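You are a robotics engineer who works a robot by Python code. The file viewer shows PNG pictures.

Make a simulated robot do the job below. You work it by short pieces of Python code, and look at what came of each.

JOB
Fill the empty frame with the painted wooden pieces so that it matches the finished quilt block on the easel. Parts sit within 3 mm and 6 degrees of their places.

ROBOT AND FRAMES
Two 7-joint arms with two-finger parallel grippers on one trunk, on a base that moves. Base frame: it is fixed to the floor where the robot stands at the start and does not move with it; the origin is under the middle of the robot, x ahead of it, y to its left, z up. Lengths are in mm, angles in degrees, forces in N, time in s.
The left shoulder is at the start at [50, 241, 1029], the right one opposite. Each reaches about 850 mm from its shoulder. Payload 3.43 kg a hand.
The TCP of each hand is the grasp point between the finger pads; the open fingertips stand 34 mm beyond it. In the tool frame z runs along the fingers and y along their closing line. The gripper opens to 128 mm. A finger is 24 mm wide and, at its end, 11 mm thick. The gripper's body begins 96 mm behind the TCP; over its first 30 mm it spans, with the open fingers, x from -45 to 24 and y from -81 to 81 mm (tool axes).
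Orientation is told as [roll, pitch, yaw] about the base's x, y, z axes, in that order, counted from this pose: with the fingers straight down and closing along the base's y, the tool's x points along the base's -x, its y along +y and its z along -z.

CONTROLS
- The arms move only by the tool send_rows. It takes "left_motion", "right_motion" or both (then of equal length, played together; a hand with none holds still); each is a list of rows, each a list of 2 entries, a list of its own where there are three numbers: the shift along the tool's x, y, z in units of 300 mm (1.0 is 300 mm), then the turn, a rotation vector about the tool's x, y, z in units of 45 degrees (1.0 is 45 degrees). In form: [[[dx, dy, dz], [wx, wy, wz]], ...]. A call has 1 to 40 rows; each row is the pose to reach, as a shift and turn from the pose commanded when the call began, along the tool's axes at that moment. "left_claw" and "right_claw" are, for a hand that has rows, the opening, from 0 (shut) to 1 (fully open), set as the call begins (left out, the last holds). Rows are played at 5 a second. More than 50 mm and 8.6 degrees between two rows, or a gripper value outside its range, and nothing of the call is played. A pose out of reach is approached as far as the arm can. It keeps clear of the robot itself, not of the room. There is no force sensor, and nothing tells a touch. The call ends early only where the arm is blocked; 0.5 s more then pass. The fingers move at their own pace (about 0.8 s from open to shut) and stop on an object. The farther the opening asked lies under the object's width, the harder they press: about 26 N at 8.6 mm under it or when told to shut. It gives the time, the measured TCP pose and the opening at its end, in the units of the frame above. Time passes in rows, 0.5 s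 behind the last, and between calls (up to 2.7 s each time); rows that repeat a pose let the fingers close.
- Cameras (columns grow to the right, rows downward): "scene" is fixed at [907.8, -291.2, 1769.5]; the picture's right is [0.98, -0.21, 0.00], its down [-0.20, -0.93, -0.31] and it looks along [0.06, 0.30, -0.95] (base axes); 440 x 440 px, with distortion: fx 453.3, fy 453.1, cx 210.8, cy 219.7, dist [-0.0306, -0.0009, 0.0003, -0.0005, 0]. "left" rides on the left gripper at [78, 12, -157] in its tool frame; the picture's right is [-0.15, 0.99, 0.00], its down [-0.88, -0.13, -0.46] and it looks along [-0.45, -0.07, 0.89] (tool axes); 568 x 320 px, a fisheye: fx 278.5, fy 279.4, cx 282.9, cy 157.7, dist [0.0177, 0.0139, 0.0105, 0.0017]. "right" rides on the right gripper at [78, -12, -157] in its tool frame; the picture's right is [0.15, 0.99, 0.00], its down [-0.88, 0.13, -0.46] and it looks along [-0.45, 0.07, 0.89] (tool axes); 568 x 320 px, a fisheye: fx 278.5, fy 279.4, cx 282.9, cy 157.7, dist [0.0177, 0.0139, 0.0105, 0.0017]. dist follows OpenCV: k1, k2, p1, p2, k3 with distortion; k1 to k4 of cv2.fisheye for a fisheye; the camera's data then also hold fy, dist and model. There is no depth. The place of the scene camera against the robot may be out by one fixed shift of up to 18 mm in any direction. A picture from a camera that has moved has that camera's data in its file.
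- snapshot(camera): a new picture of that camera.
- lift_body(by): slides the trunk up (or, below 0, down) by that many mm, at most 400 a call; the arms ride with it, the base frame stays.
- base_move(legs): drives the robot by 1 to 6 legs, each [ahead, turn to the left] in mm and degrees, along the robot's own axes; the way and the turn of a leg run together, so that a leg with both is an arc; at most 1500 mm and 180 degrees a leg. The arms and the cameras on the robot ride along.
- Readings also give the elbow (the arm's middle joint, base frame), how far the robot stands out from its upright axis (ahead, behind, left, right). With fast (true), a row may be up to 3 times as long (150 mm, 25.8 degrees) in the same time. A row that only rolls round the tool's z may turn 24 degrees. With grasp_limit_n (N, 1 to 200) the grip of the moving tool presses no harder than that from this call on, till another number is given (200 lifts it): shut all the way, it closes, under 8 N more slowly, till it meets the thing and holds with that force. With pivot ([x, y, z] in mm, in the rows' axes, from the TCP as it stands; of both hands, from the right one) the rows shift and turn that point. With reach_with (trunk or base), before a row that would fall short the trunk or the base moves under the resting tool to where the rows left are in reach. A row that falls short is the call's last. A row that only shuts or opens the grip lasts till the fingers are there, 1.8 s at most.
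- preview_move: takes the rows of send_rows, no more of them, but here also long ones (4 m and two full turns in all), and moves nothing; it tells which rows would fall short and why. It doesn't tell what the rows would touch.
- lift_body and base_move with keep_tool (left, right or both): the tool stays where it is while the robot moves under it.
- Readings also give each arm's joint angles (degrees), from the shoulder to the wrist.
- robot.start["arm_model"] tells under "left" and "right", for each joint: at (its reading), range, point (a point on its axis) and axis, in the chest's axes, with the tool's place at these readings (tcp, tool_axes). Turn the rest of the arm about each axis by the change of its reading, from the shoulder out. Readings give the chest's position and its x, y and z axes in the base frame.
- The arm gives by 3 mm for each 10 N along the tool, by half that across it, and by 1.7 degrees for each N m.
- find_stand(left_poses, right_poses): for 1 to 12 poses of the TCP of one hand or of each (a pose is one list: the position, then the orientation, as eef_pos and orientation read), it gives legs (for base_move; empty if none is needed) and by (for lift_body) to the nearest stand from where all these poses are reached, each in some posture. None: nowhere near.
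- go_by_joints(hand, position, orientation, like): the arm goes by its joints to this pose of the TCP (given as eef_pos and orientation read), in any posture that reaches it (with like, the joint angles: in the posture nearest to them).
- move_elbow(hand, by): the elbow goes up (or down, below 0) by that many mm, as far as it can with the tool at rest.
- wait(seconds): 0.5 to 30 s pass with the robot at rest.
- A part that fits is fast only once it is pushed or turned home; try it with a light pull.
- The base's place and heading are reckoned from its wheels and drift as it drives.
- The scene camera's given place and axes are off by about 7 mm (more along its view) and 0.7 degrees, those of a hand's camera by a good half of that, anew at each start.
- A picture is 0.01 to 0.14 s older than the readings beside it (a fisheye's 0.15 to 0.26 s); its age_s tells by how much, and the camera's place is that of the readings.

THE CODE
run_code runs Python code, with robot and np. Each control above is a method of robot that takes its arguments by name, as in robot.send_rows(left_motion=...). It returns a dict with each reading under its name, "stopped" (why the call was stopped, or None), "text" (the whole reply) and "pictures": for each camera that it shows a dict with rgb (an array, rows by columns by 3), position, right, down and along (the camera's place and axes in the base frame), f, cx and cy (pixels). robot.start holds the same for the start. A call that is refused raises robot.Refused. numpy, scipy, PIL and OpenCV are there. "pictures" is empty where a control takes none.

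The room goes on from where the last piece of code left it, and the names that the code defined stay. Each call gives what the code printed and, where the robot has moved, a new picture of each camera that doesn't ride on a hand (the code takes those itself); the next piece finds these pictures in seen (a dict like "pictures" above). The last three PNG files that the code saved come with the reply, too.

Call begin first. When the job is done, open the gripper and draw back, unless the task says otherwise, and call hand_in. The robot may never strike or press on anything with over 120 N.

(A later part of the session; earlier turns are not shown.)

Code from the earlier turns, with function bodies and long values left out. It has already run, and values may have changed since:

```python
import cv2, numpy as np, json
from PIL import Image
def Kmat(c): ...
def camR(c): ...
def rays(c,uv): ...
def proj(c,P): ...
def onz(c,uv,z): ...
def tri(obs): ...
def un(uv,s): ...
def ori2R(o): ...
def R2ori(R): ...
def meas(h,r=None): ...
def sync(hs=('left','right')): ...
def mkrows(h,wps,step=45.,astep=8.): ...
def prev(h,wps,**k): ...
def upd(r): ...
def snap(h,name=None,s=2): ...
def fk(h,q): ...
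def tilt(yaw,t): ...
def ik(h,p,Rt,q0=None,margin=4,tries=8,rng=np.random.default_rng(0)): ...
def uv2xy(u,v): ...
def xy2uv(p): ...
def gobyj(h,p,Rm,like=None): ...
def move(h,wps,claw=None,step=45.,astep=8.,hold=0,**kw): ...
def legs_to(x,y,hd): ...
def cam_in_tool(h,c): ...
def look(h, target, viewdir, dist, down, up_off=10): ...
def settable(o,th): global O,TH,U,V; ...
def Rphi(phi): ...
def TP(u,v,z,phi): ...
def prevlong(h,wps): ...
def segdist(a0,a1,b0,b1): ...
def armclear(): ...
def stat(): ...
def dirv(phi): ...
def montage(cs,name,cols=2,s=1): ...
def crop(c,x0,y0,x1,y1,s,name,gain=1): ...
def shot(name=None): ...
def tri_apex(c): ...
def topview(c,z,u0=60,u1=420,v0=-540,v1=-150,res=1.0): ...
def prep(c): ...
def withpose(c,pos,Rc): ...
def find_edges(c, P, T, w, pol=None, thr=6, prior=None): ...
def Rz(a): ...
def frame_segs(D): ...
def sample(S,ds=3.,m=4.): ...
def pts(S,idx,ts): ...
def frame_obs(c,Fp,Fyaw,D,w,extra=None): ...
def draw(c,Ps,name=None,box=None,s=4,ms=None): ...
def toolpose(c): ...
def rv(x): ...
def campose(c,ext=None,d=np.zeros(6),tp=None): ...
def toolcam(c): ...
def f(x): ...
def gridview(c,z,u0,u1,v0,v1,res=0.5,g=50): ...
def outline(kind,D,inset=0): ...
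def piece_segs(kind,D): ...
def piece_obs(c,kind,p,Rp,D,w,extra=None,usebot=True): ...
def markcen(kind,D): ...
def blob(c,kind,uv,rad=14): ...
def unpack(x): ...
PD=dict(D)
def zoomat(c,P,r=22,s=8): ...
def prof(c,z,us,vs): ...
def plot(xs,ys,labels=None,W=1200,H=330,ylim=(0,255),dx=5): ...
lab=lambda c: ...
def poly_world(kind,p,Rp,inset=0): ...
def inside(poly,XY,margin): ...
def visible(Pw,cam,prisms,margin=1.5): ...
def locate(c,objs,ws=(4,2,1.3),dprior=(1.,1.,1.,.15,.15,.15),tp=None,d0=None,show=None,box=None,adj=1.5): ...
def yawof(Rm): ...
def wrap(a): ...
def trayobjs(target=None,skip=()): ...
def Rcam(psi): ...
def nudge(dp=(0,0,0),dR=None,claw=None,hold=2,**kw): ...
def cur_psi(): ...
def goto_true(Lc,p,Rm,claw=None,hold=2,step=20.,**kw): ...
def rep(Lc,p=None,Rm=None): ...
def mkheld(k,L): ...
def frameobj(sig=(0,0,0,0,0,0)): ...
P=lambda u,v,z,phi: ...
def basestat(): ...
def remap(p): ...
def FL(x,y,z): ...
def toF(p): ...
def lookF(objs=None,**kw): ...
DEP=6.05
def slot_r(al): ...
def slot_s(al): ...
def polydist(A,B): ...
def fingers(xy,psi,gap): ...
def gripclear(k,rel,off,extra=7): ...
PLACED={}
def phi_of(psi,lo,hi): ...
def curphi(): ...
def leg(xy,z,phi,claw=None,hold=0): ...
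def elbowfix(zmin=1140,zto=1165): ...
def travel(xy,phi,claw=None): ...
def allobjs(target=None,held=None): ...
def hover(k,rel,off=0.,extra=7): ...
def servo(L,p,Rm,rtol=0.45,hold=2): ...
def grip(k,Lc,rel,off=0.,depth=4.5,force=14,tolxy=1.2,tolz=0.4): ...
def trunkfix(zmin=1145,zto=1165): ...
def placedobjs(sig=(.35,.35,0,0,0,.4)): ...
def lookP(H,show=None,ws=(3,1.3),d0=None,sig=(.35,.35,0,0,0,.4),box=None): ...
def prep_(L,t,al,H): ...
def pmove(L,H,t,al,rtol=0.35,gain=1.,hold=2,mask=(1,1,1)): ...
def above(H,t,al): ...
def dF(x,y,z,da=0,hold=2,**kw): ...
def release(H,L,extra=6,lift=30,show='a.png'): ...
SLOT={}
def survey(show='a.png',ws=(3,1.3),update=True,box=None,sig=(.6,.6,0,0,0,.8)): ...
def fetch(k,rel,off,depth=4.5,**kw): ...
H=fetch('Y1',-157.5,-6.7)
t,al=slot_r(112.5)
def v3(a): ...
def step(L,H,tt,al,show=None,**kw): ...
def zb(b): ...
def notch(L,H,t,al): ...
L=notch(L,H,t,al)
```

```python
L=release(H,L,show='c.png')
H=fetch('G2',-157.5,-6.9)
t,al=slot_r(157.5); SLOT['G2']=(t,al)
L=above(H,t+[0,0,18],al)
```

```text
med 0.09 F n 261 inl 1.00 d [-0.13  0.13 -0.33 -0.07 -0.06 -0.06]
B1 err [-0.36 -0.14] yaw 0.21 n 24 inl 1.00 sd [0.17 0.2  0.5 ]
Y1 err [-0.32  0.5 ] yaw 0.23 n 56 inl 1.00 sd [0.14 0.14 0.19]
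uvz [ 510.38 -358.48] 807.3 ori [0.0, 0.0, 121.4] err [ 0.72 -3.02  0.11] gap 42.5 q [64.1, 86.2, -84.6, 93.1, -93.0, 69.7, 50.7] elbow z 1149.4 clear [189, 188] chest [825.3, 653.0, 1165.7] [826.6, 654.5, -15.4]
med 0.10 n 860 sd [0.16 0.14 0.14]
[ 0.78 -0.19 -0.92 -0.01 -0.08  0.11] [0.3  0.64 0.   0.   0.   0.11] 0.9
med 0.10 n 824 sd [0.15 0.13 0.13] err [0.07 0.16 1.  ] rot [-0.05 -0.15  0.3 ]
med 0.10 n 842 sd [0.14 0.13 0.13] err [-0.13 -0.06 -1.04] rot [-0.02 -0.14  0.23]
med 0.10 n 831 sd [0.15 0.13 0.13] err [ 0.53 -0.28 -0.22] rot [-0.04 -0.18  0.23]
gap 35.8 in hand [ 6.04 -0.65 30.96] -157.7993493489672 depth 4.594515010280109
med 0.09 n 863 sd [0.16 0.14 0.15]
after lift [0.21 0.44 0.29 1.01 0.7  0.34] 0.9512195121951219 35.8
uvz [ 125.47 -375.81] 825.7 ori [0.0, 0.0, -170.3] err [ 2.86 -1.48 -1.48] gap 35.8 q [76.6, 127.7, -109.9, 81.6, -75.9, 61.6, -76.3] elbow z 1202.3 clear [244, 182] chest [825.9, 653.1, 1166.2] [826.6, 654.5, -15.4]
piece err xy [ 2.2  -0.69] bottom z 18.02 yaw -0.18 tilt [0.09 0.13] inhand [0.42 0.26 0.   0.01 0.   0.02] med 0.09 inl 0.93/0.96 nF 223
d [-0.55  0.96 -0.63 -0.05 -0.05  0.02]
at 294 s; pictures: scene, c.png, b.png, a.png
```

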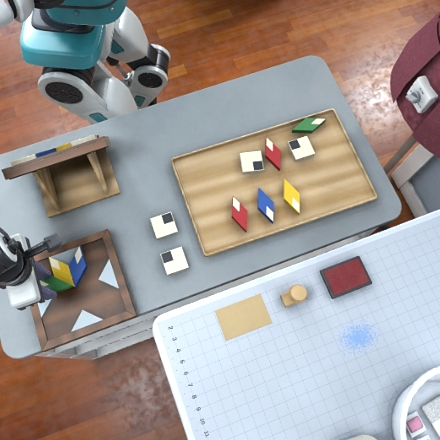

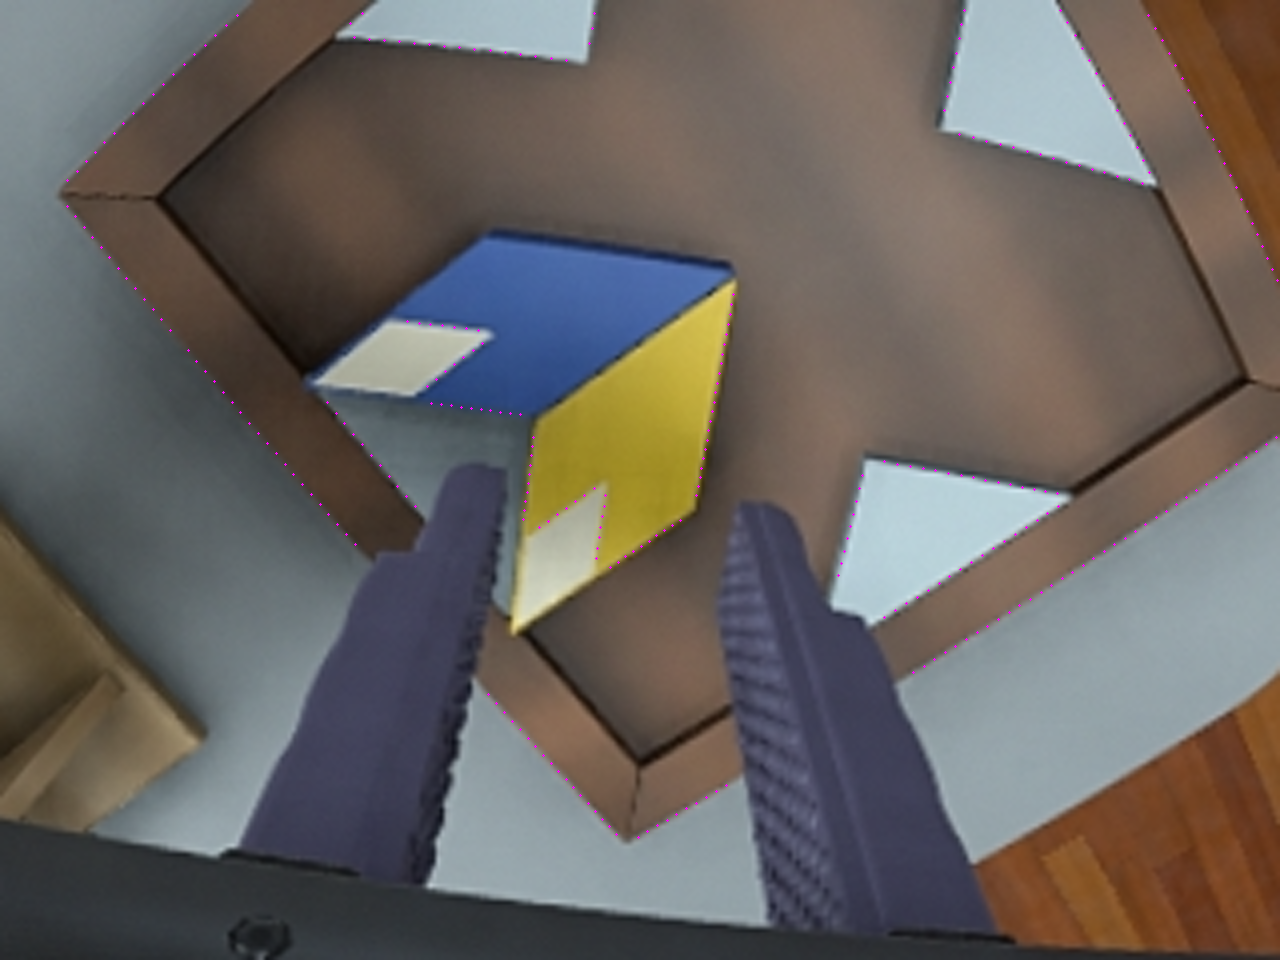

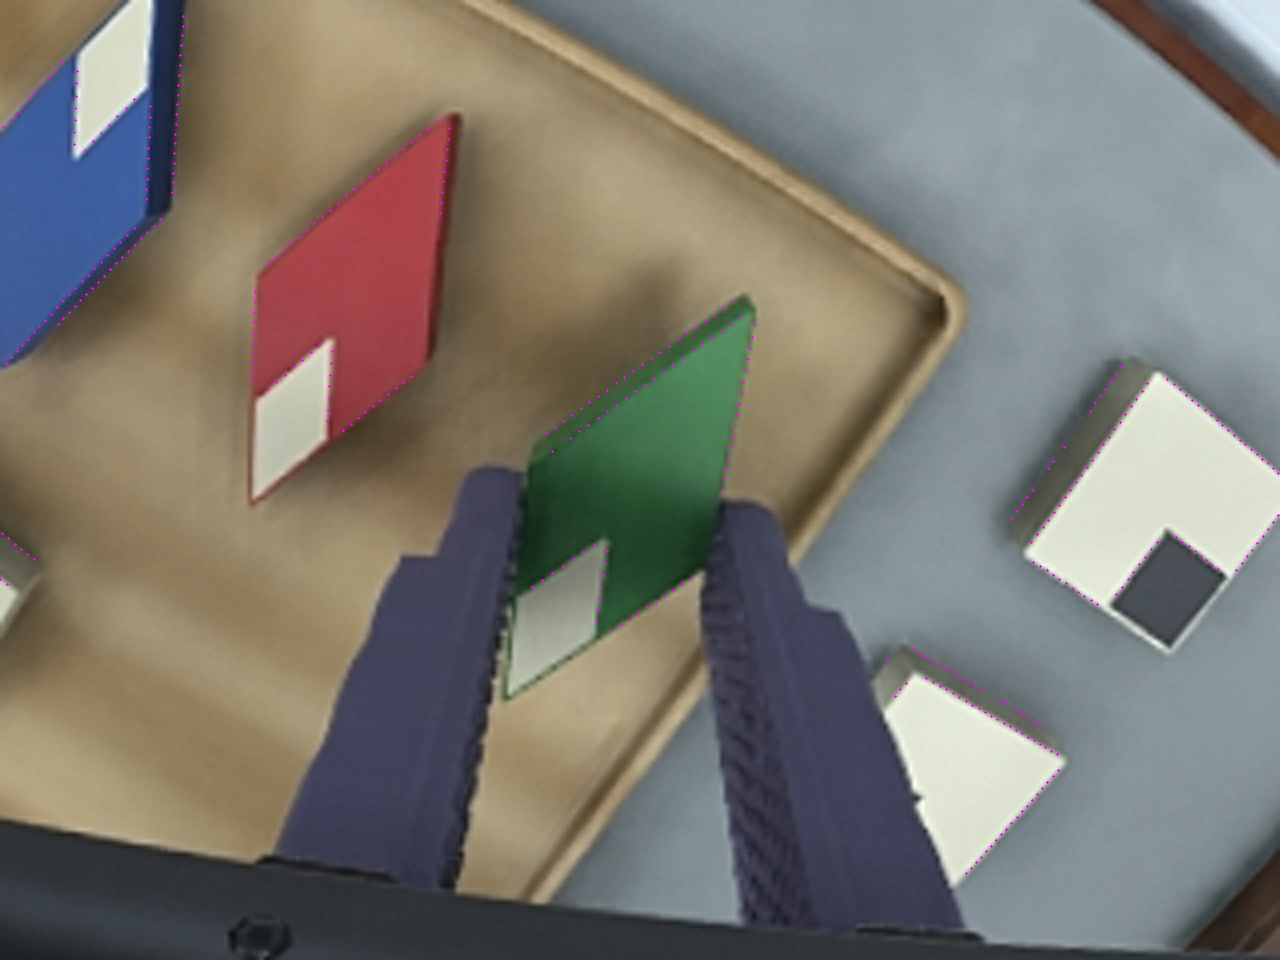

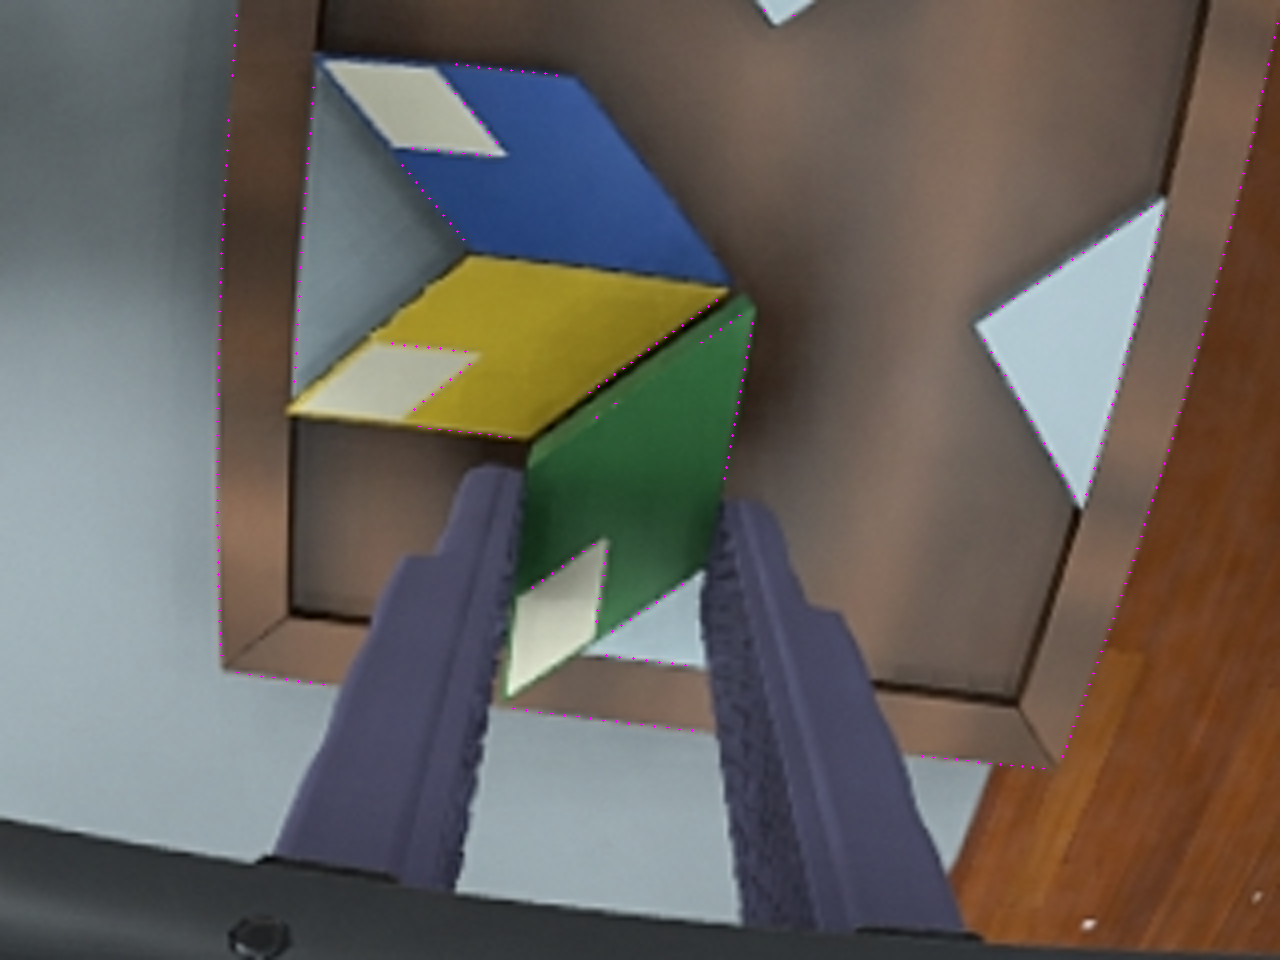

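```python
def channel1(L,H,t,al):
    e2,n2=v3(al-22.5),v3(al+67.5); o_=2.2*n2-0.5*e2
    for i in range(3):
        L=step(L,H,t+o_+zb(11.5),al,gain=1 if i==0 else .6,rtol=.3)
        if np.linalg.norm((L['pp']-t-o_)[:2])<0.8 and abs(wrap(L['pa']-al))<.4: break
    L=step(L,H,t+o_+zb(2.2),al,rtol=.45,mask=(.6,.6,1))
    g=-0.35*n2-0.5*e2
    L=step(L,H,t+g+0.8*n2+zb(1.6),al,rtol=.45)
    for i in range(4):
        e=L['pp']-t; print('  n2 %.2f e2 %.2f'%(e@n2,e@e2))
        if e@n2<-0.1 and -1.1<e@e2<0.2: break
        L=step(L,H,t+g+zb(1.6),al,rtol=.6,gain=.7,mask=(1,1,.3),show='a.png')
    return L
def channel2(L,H,t,al):
    e2,n2=v3(al-22.5),v3(al+67.5)
    b=L['pp'][2]-PD['t']; dF(0,0,-1.5-b); L=lookP(H,d0=L['d']); prep_(L,t,al,H)
    b=L['pp'][2]-PD['t']
    assert b<-0.4 and np.abs(L['o'][H['name']]['e'][:3]).max()<1.2,'caught'
    dF(0,0,-4.8-b); L=lookP(H,d0=L['d'],show='b.png'); prep_(L,t,al,H); e=L['pp']-t; print('  n2 %.2f e2 %.2f'%(e@n2,e@e2))
    return L
Image.fromarray((L['cam']['rgb']*(1-0.6*L['cam']['mask'][...,None])).astype(np.uint8)).resize((1136,640)).save('c.png')
L=channel1(L,H,t,al)
for kk in PLACED: print(kk,L['o'][kk]['e'])
```

```text
piece err xy [-1.05 -2.87] bottom z 12.08 yaw -0.14 tilt [0.08 0.1 ] inhand [ 0.46  0.27 -0.    0.01 -0.01 -0.  ] med 0.10 inl 0.92/0.99 nF 223
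piece err xy [-1.27 -2.68] bottom z 12.47 yaw -0.13 tilt [0.1  0.12] inhand [ 0.47  0.27 -0.    0.01 -0.01 -0.01] med 0.09 inl 0.90/1.00 nF 222
piece err xy [-1.68 -1.56] bottom z 2.42 yaw -0.20 tilt [0.09 0.08] inhand [ 0.45  0.29 -0.01 -0.   -0.02  0.04] med 0.09 inl 0.97/0.99 nF 222
piece err xy [ 0.94 -1.78] bottom z 1.36 yaw -0.20 tilt [0.09 0.12] inhand [ 0.44  0.29 -0.01  0.   -0.01  0.06] med 0.09 inl 0.97/0.99 nF 226
  n2 0.59 e2 -1.92
piece err xy [-0.33 -0.01] bottom z 1.29 yaw -0.21 tilt [0.15 0.08] inhand [ 0.45  0.29 -0.01  0.   -0.01  0.05] med 0.11 inl 0.97/0.98 nF 226
  n2 0.24 e2 0.23
piece err xy [ 0.49 -0.32] bottom z 1.15 yaw -0.18 tilt [0.11 0.13] inhand [ 0.47  0.29 -0.01 -0.   -0.02  0.06] med 0.10 inl 0.97/1.00 nF 225
  n2 -0.12 e2 -0.57
B1 [-0.02  0.01  0.    0.    0.    0.03]
Y1 [-0.09  0.04  0.    0.    0.    0.09]
at 298 s; pictures: scene, c.png, a.png
```

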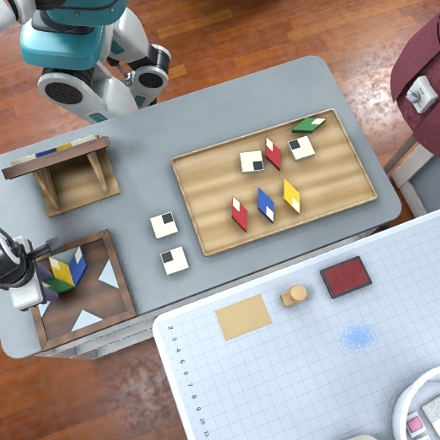

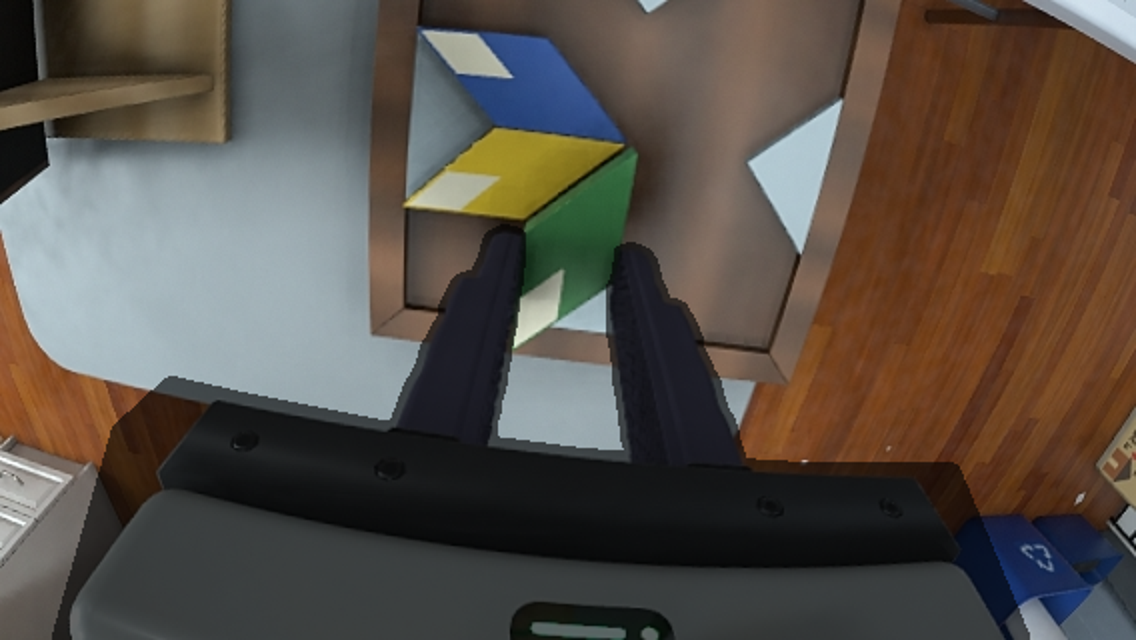

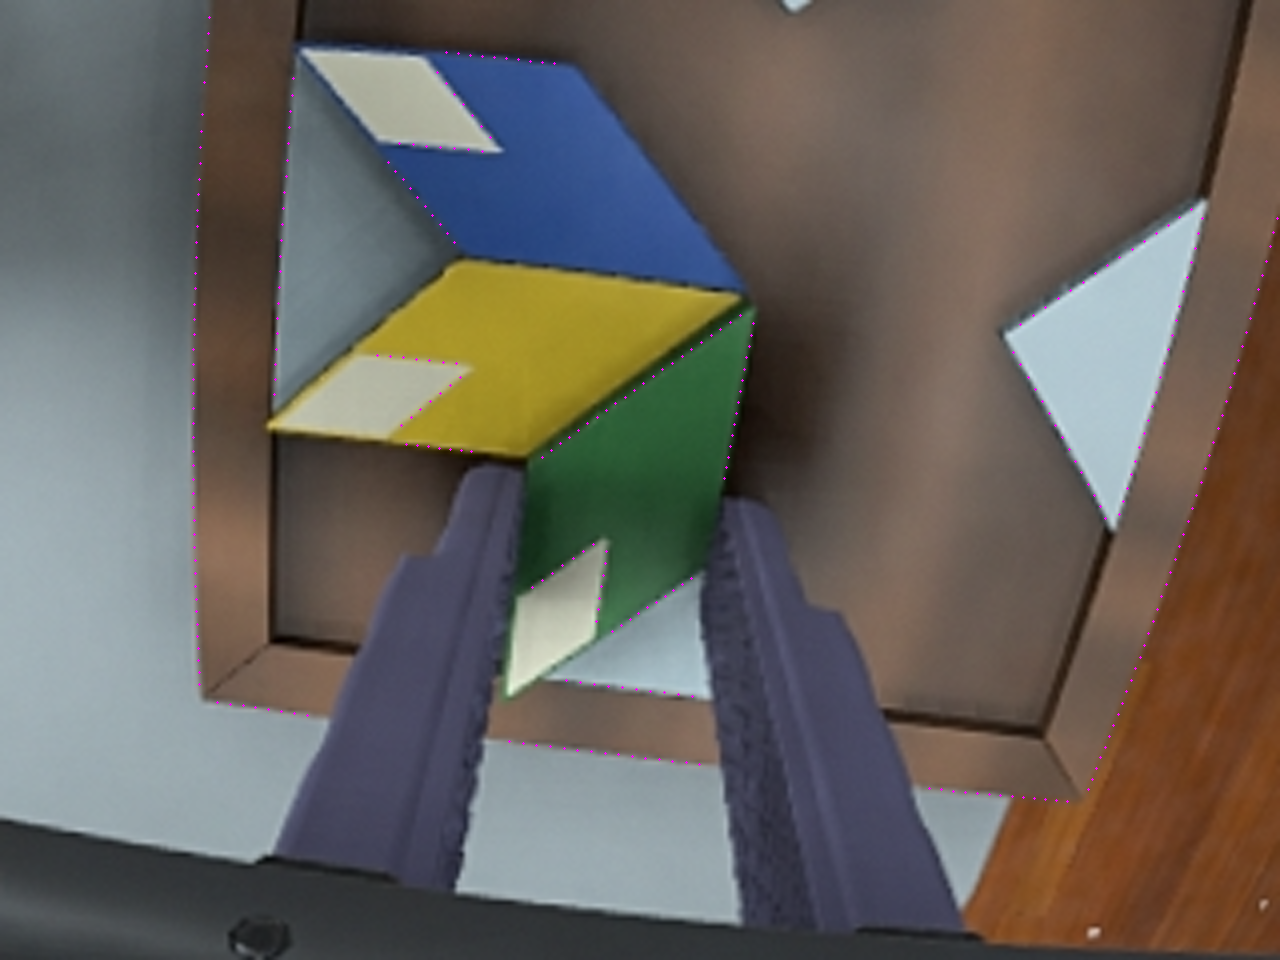

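```python
L=channel2(L,H,t,al)
for kk in PLACED: print(kk,L['o'][kk]['e'])
```

```text
piece err xy [ 0.49 -0.37] bottom z -1.06 yaw -0.18 tilt [0.13 0.06] inhand [ 0.47  0.3  -0.02 -0.01 -0.02  0.02] med 0.11 inl 0.98/0.97 nF 225
piece err xy [ 0.24 -0.58] bottom z -4.38 yaw -0.35 tilt [0.02 0.03] inhand [0.22 0.29 0.01 0.01 0.01 0.16] med 0.08 inl 1.00/1.00 nF 226
  n2 0.24 e2 -0.58
B1 [ 0.04 -0.05  0.    0.    0.    0.01]
Y1 [-0.05 -0.04  0.    0.    0.    0.02]
at 300 s; pictures: scene, b.png
```

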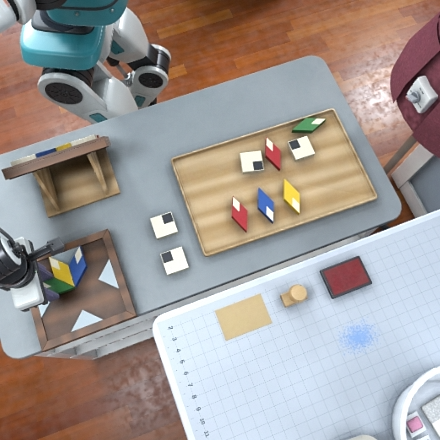

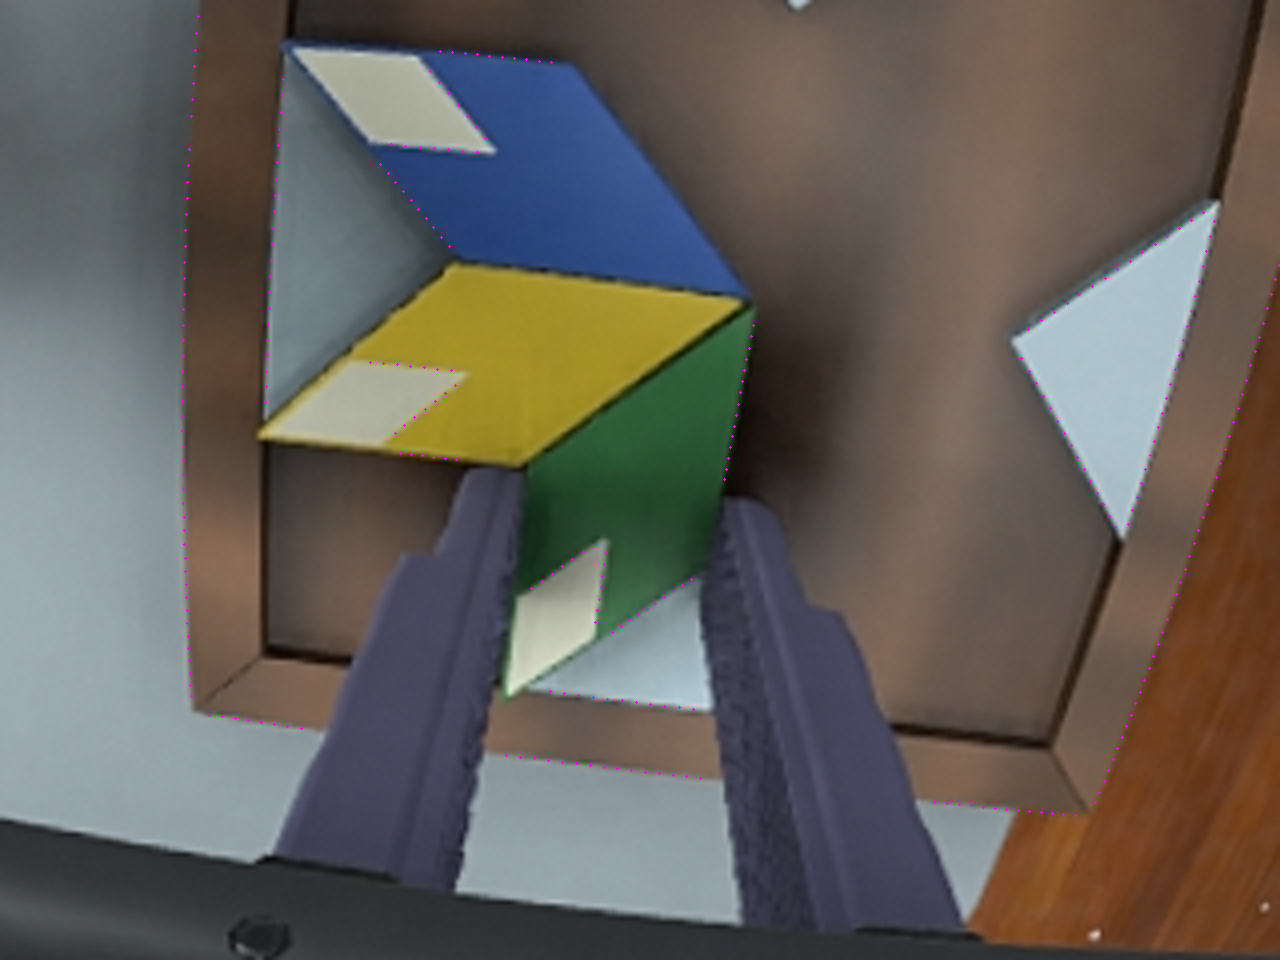

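```python
def trim(L,H,t,al,tol=0.4,n=3):
    for i in range(n):
        e=L['pp']-t; b=L['pp'][2]-PD['t']
        if np.linalg.norm(e[:2])<tol and b<-4.4: break
        L=step(L,H,t+zb(-4.9),al,rtol=.7,gain=.55)
    return L
L=trim(L,H,t,al)
L=release(H,L,show='c.png')
H=fetch('R2',-157.5,-6.9)
t,al=slot_r(202.5); SLOT['R2']=(t,al)
L=above(H,t+[0,0,18],al)
```

```text
piece err xy [ 0.21 -0.3 ] bottom z -4.38 yaw -0.33 tilt [0.02 0.01] inhand [0.22 0.29 0.01 0.01 0.01 0.17] med 0.08 inl 1.00/0.98 nF 226
piece err xy [ 0.07 -0.24] bottom z -5.29 yaw -0.31 tilt [0.03 0.06] inhand [0.22 0.29 0.01 0.01 0.01 0.16] med 0.09 inl 1.00/0.99 nF 227
med 0.10 F n 227 inl 1.00 d [ 0.15  0.88 -0.68 -0.07 -0.09  0.04]
B1 err [-0.24 -0.08] yaw 0.29 n 56 inl 1.00 sd [0.13 0.15 0.18]
Y1 err [-0.37  0.61] yaw 0.31 n 29 inl 1.00 sd [0.15 0.17 0.21]
G2 err [-0.68  0.05] yaw -0.31 n 61 inl 0.98 sd [0.16 0.1  0.16]
uvz [ 576.79 -358.71] 807.9 ori [-0.2, 0.1, 121.1] err [ 0.41 -0.85  0.71] gap 42.7 q [69.3, 75.5, -85.8, 85.2, -93.9, 73.5, 53.6] elbow z 1130.2 clear [173, 184] chest [825.9, 653.0, 1162.1] [826.6, 654.6, -15.4]
med 0.09 n 903 sd [0.15 0.14 0.13]
[ 1.08 -1.05 -1.3  -0.04 -0.15  0.11] [ 0.13  0.01  0.    0.    0.   -0.29] 0.93
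med 0.10 n 894 sd [0.15 0.13 0.13] err [1.75 0.58 0.12] rot [ 0.12  0.11 -0.05]
med 0.10 n 880 sd [0.14 0.13 0.12] err [ 0.26 -0.61  0.  ] rot [ 0.06  0.03 -0.03]
gap 35.6 in hand [ 6.23 -0.3  31.08] -157.47590643984827 depth 4.474658397874386
med 0.09 n 916 sd [0.16 0.14 0.14]
after lift [-0.33  0.07  0.46  1.09  0.95  0.01] 0.9390243902439024 35.6
uvz [ 125.77 -415.66] 827.4 ori [0.0, -0.2, -124.7] err [ 1.48 -0.8   0.1 ] gap 35.6 q [77.1, 121.0, -109.1, 70.9, -72.7, 64.0, -125.8] elbow z 1186.5 clear [225, 192] chest [825.9, 653.0, 1162.5] [826.6, 654.6, -15.4]
piece err xy [ 1.03 -0.35] bottom z 19.42 yaw 0.10 tilt [0.14 0.15] inhand [ 0.17 -0.02 -0.    0.01 -0.01 -0.23] med 0.09 inl 0.89/1.00 nF 243
d [ 0.21  0.47 -0.72 -0.07 -0.07 -0.06]
at 321 s; pictures: scene, c.png, b.png, a.png
```

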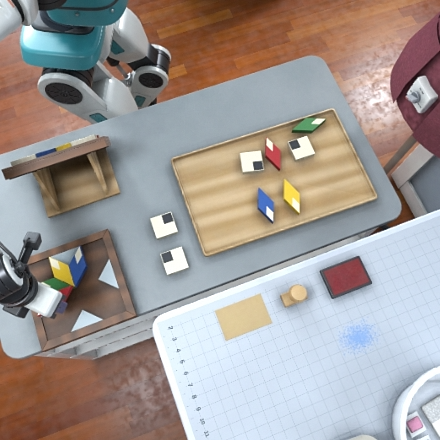

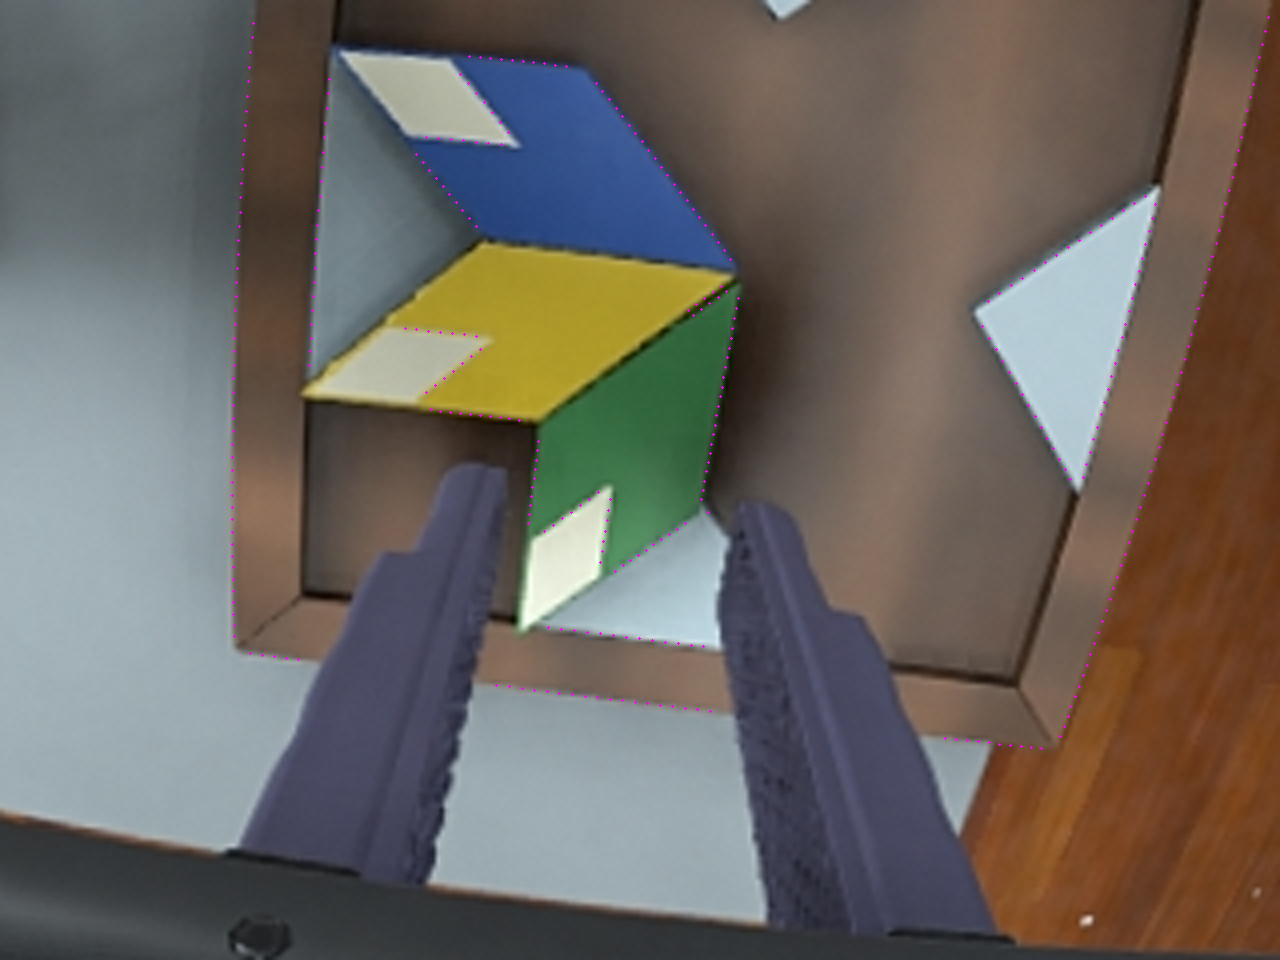

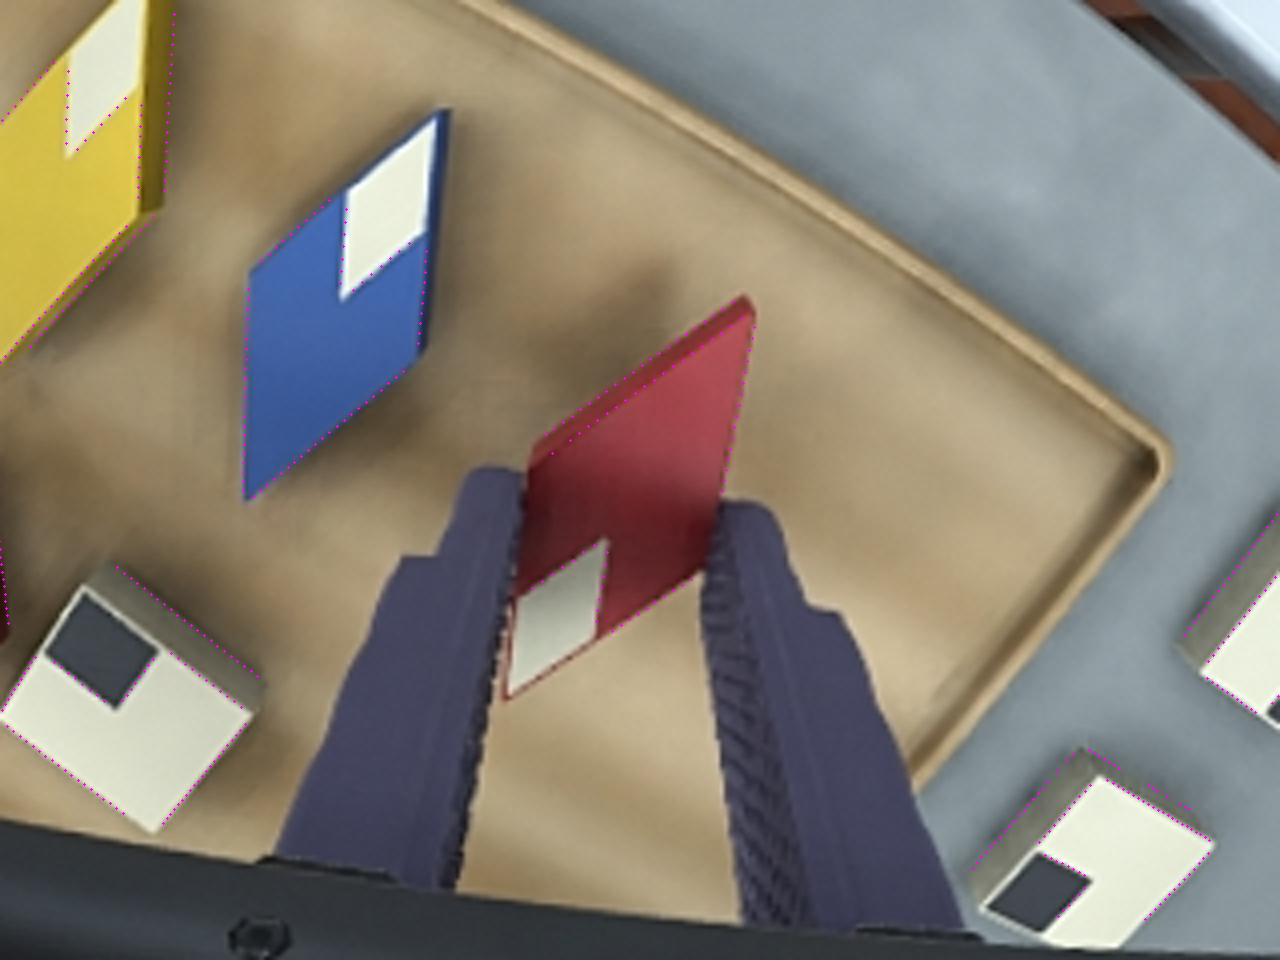

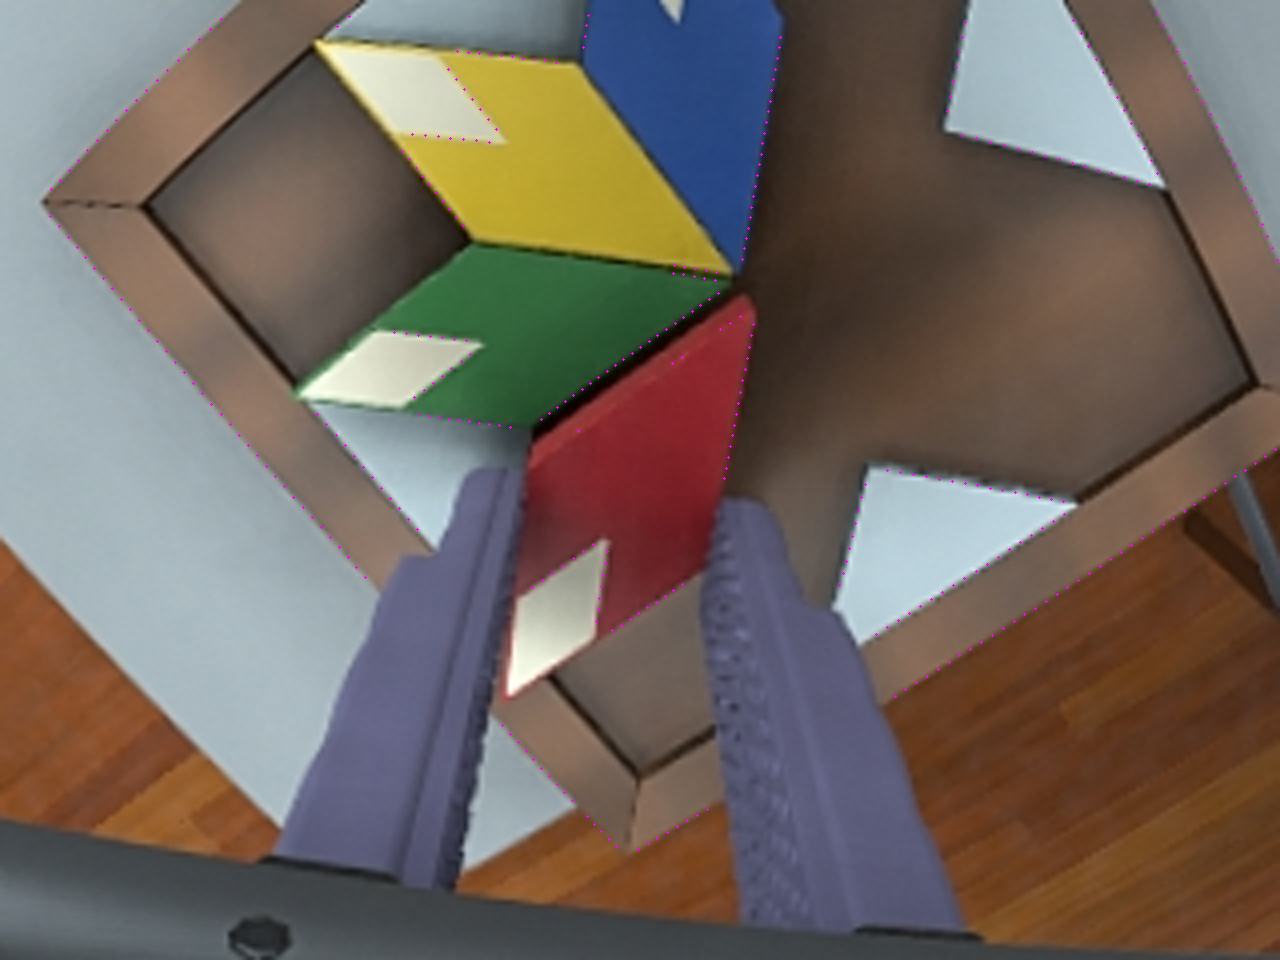

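```python
L=notch(L,H,t,al)
assert np.linalg.norm((L['pp']-t)[:2])<0.8 and L['pp'][2]-PD['t']<-3.8
L=release(H,L,show='c.png')
H=fetch('B2',-157.5,-6.9)
t,al=slot_r(247.5); SLOT['B2']=(t,al)
L=above(H,t+[0,0,18],al)
```

```text
piece err xy [ 1.73 -2.82] bottom z 11.10 yaw 0.22 tilt [0.15 0.13] inhand [ 0.27 -0.01 -0.02  0.   -0.02 -0.29] med 0.09 inl 0.96/0.99 nF 237
piece err xy [ 1.44 -3.05] bottom z 2.43 yaw 0.03 tilt [0.13 0.09] inhand [ 0.16 -0.02 -0.01  0.   -0.02 -0.19] med 0.08 inl 0.98/1.00 nF 235
piece err xy [ 1.69 -3.35] bottom z -4.05 yaw 0.07 tilt [0.09 0.13] inhand [ 0.03 -0.01 -0.01  0.01 -0.01 -0.2 ] med 0.09 inl 1.00/0.99 nF 231
piece err xy [ 0.43 -0.72] bottom z -3.94 yaw -0.04 tilt [0.1  0.11] inhand [-0.11 -0.02  0.    0.02  0.01 -0.07] med 0.09 inl 1.00/0.99 nF 232
piece err xy [-0.59 -0.46] bottom z -5.10 yaw -0.04 tilt [0.08 0.08] inhand [-0.11 -0.02  0.    0.02  0.01 -0.09] med 0.08 inl 1.00/0.99 nF 233
piece err xy [-0.06  0.49] bottom z -5.13 yaw -0.03 tilt [0.07 0.08] inhand [-0.1  -0.02  0.    0.02  0.01 -0.07] med 0.09 inl 1.00/1.00 nF 234
piece err xy [-0.17  0.39] bottom z -5.10 yaw -0.05 tilt [0.06 0.08] inhand [-0.13 -0.02  0.    0.02  0.01 -0.08] med 0.08 inl 1.00/1.00 nF 232
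med 0.09 F n 244 inl 1.00 d [ 0.5  -0.16 -0.77  0.    0.   -0.04]
B1 err [-0.1  -0.32] yaw 0.16 n 29 inl 0.86 sd [0.22 0.33 0.27]
Y1 err [-0.2   0.43] yaw 0.21 n 34 inl 1.00 sd [0.14 0.15 0.41]
G2 err [-0.58  0.18] yaw 0.15 n 24 inl 0.92 sd [0.21 0.18 0.55]
R2 err [-0.26 -0.14] yaw -0.21 n 56 inl 0.93 sd [0.16 0.14 0.2 ]
uvz [ 649.2  -374.02] 809.4 ori [0.2, -0.3, -58.9] err [ 1.69 -0.48  2.21] gap 42.9 q [72.7, 61.2, -87.5, 68.4, -93.3, 75.0, -129.0] elbow z 1123.6 clear [170, 182] chest [825.1, 654.0, 1171.1] [826.6, 654.5, -15.4]
med 0.09 n 620 sd [0.18 0.16 0.17]
[ 1.01  0.01 -0.64  0.   -0.09  0.04] [-0.07  0.26  0.    0.    0.   -0.01] 1.0
med 0.10 n 652 sd [0.16 0.15 0.16] err [ 0.07 -1.07  0.29] rot [-0.16 -0.3   0.1 ]
med 0.10 n 649 sd [0.16 0.14 0.15] err [-0.65  0.99  0.28] rot [-0.19 -0.27  0.08]
gap 35.5 in hand [ 5.81 -0.24 31.34] -157.43261099082255 depth 4.214427817446271
med 0.09 n 618 sd [0.18 0.16 0.17]
after lift [-0.05  0.03  0.22  0.35 -0.17  0.1 ] 0.9876543209876543 35.5
uvz [ 157.44 -444.65] 828.5 ori [0.1, -0.4, -79.7] err [ 3.2  -2.08  0.94] gap 35.5 q [75.1, 114.6, -107.2, 66.2, -70.4, 64.6, -169.4] elbow z 1186.0 clear [219, 201] chest [824.7, 652.8, 1162.6] [826.6, 654.5, -15.4]
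piece err xy [ 3.09 -1.54] bottom z 19.96 yaw -0.17 tilt [-0.01  0.07] inhand [ 0.17  0.01 -0.    0.01 -0.    0.04] med 0.10 inl 0.96/0.97 nF 219
d [ 0.65  1.07 -0.66  0.03 -0.08 -0.03]
at 346 s; pictures: scene, c.png, b.png, a.png
```

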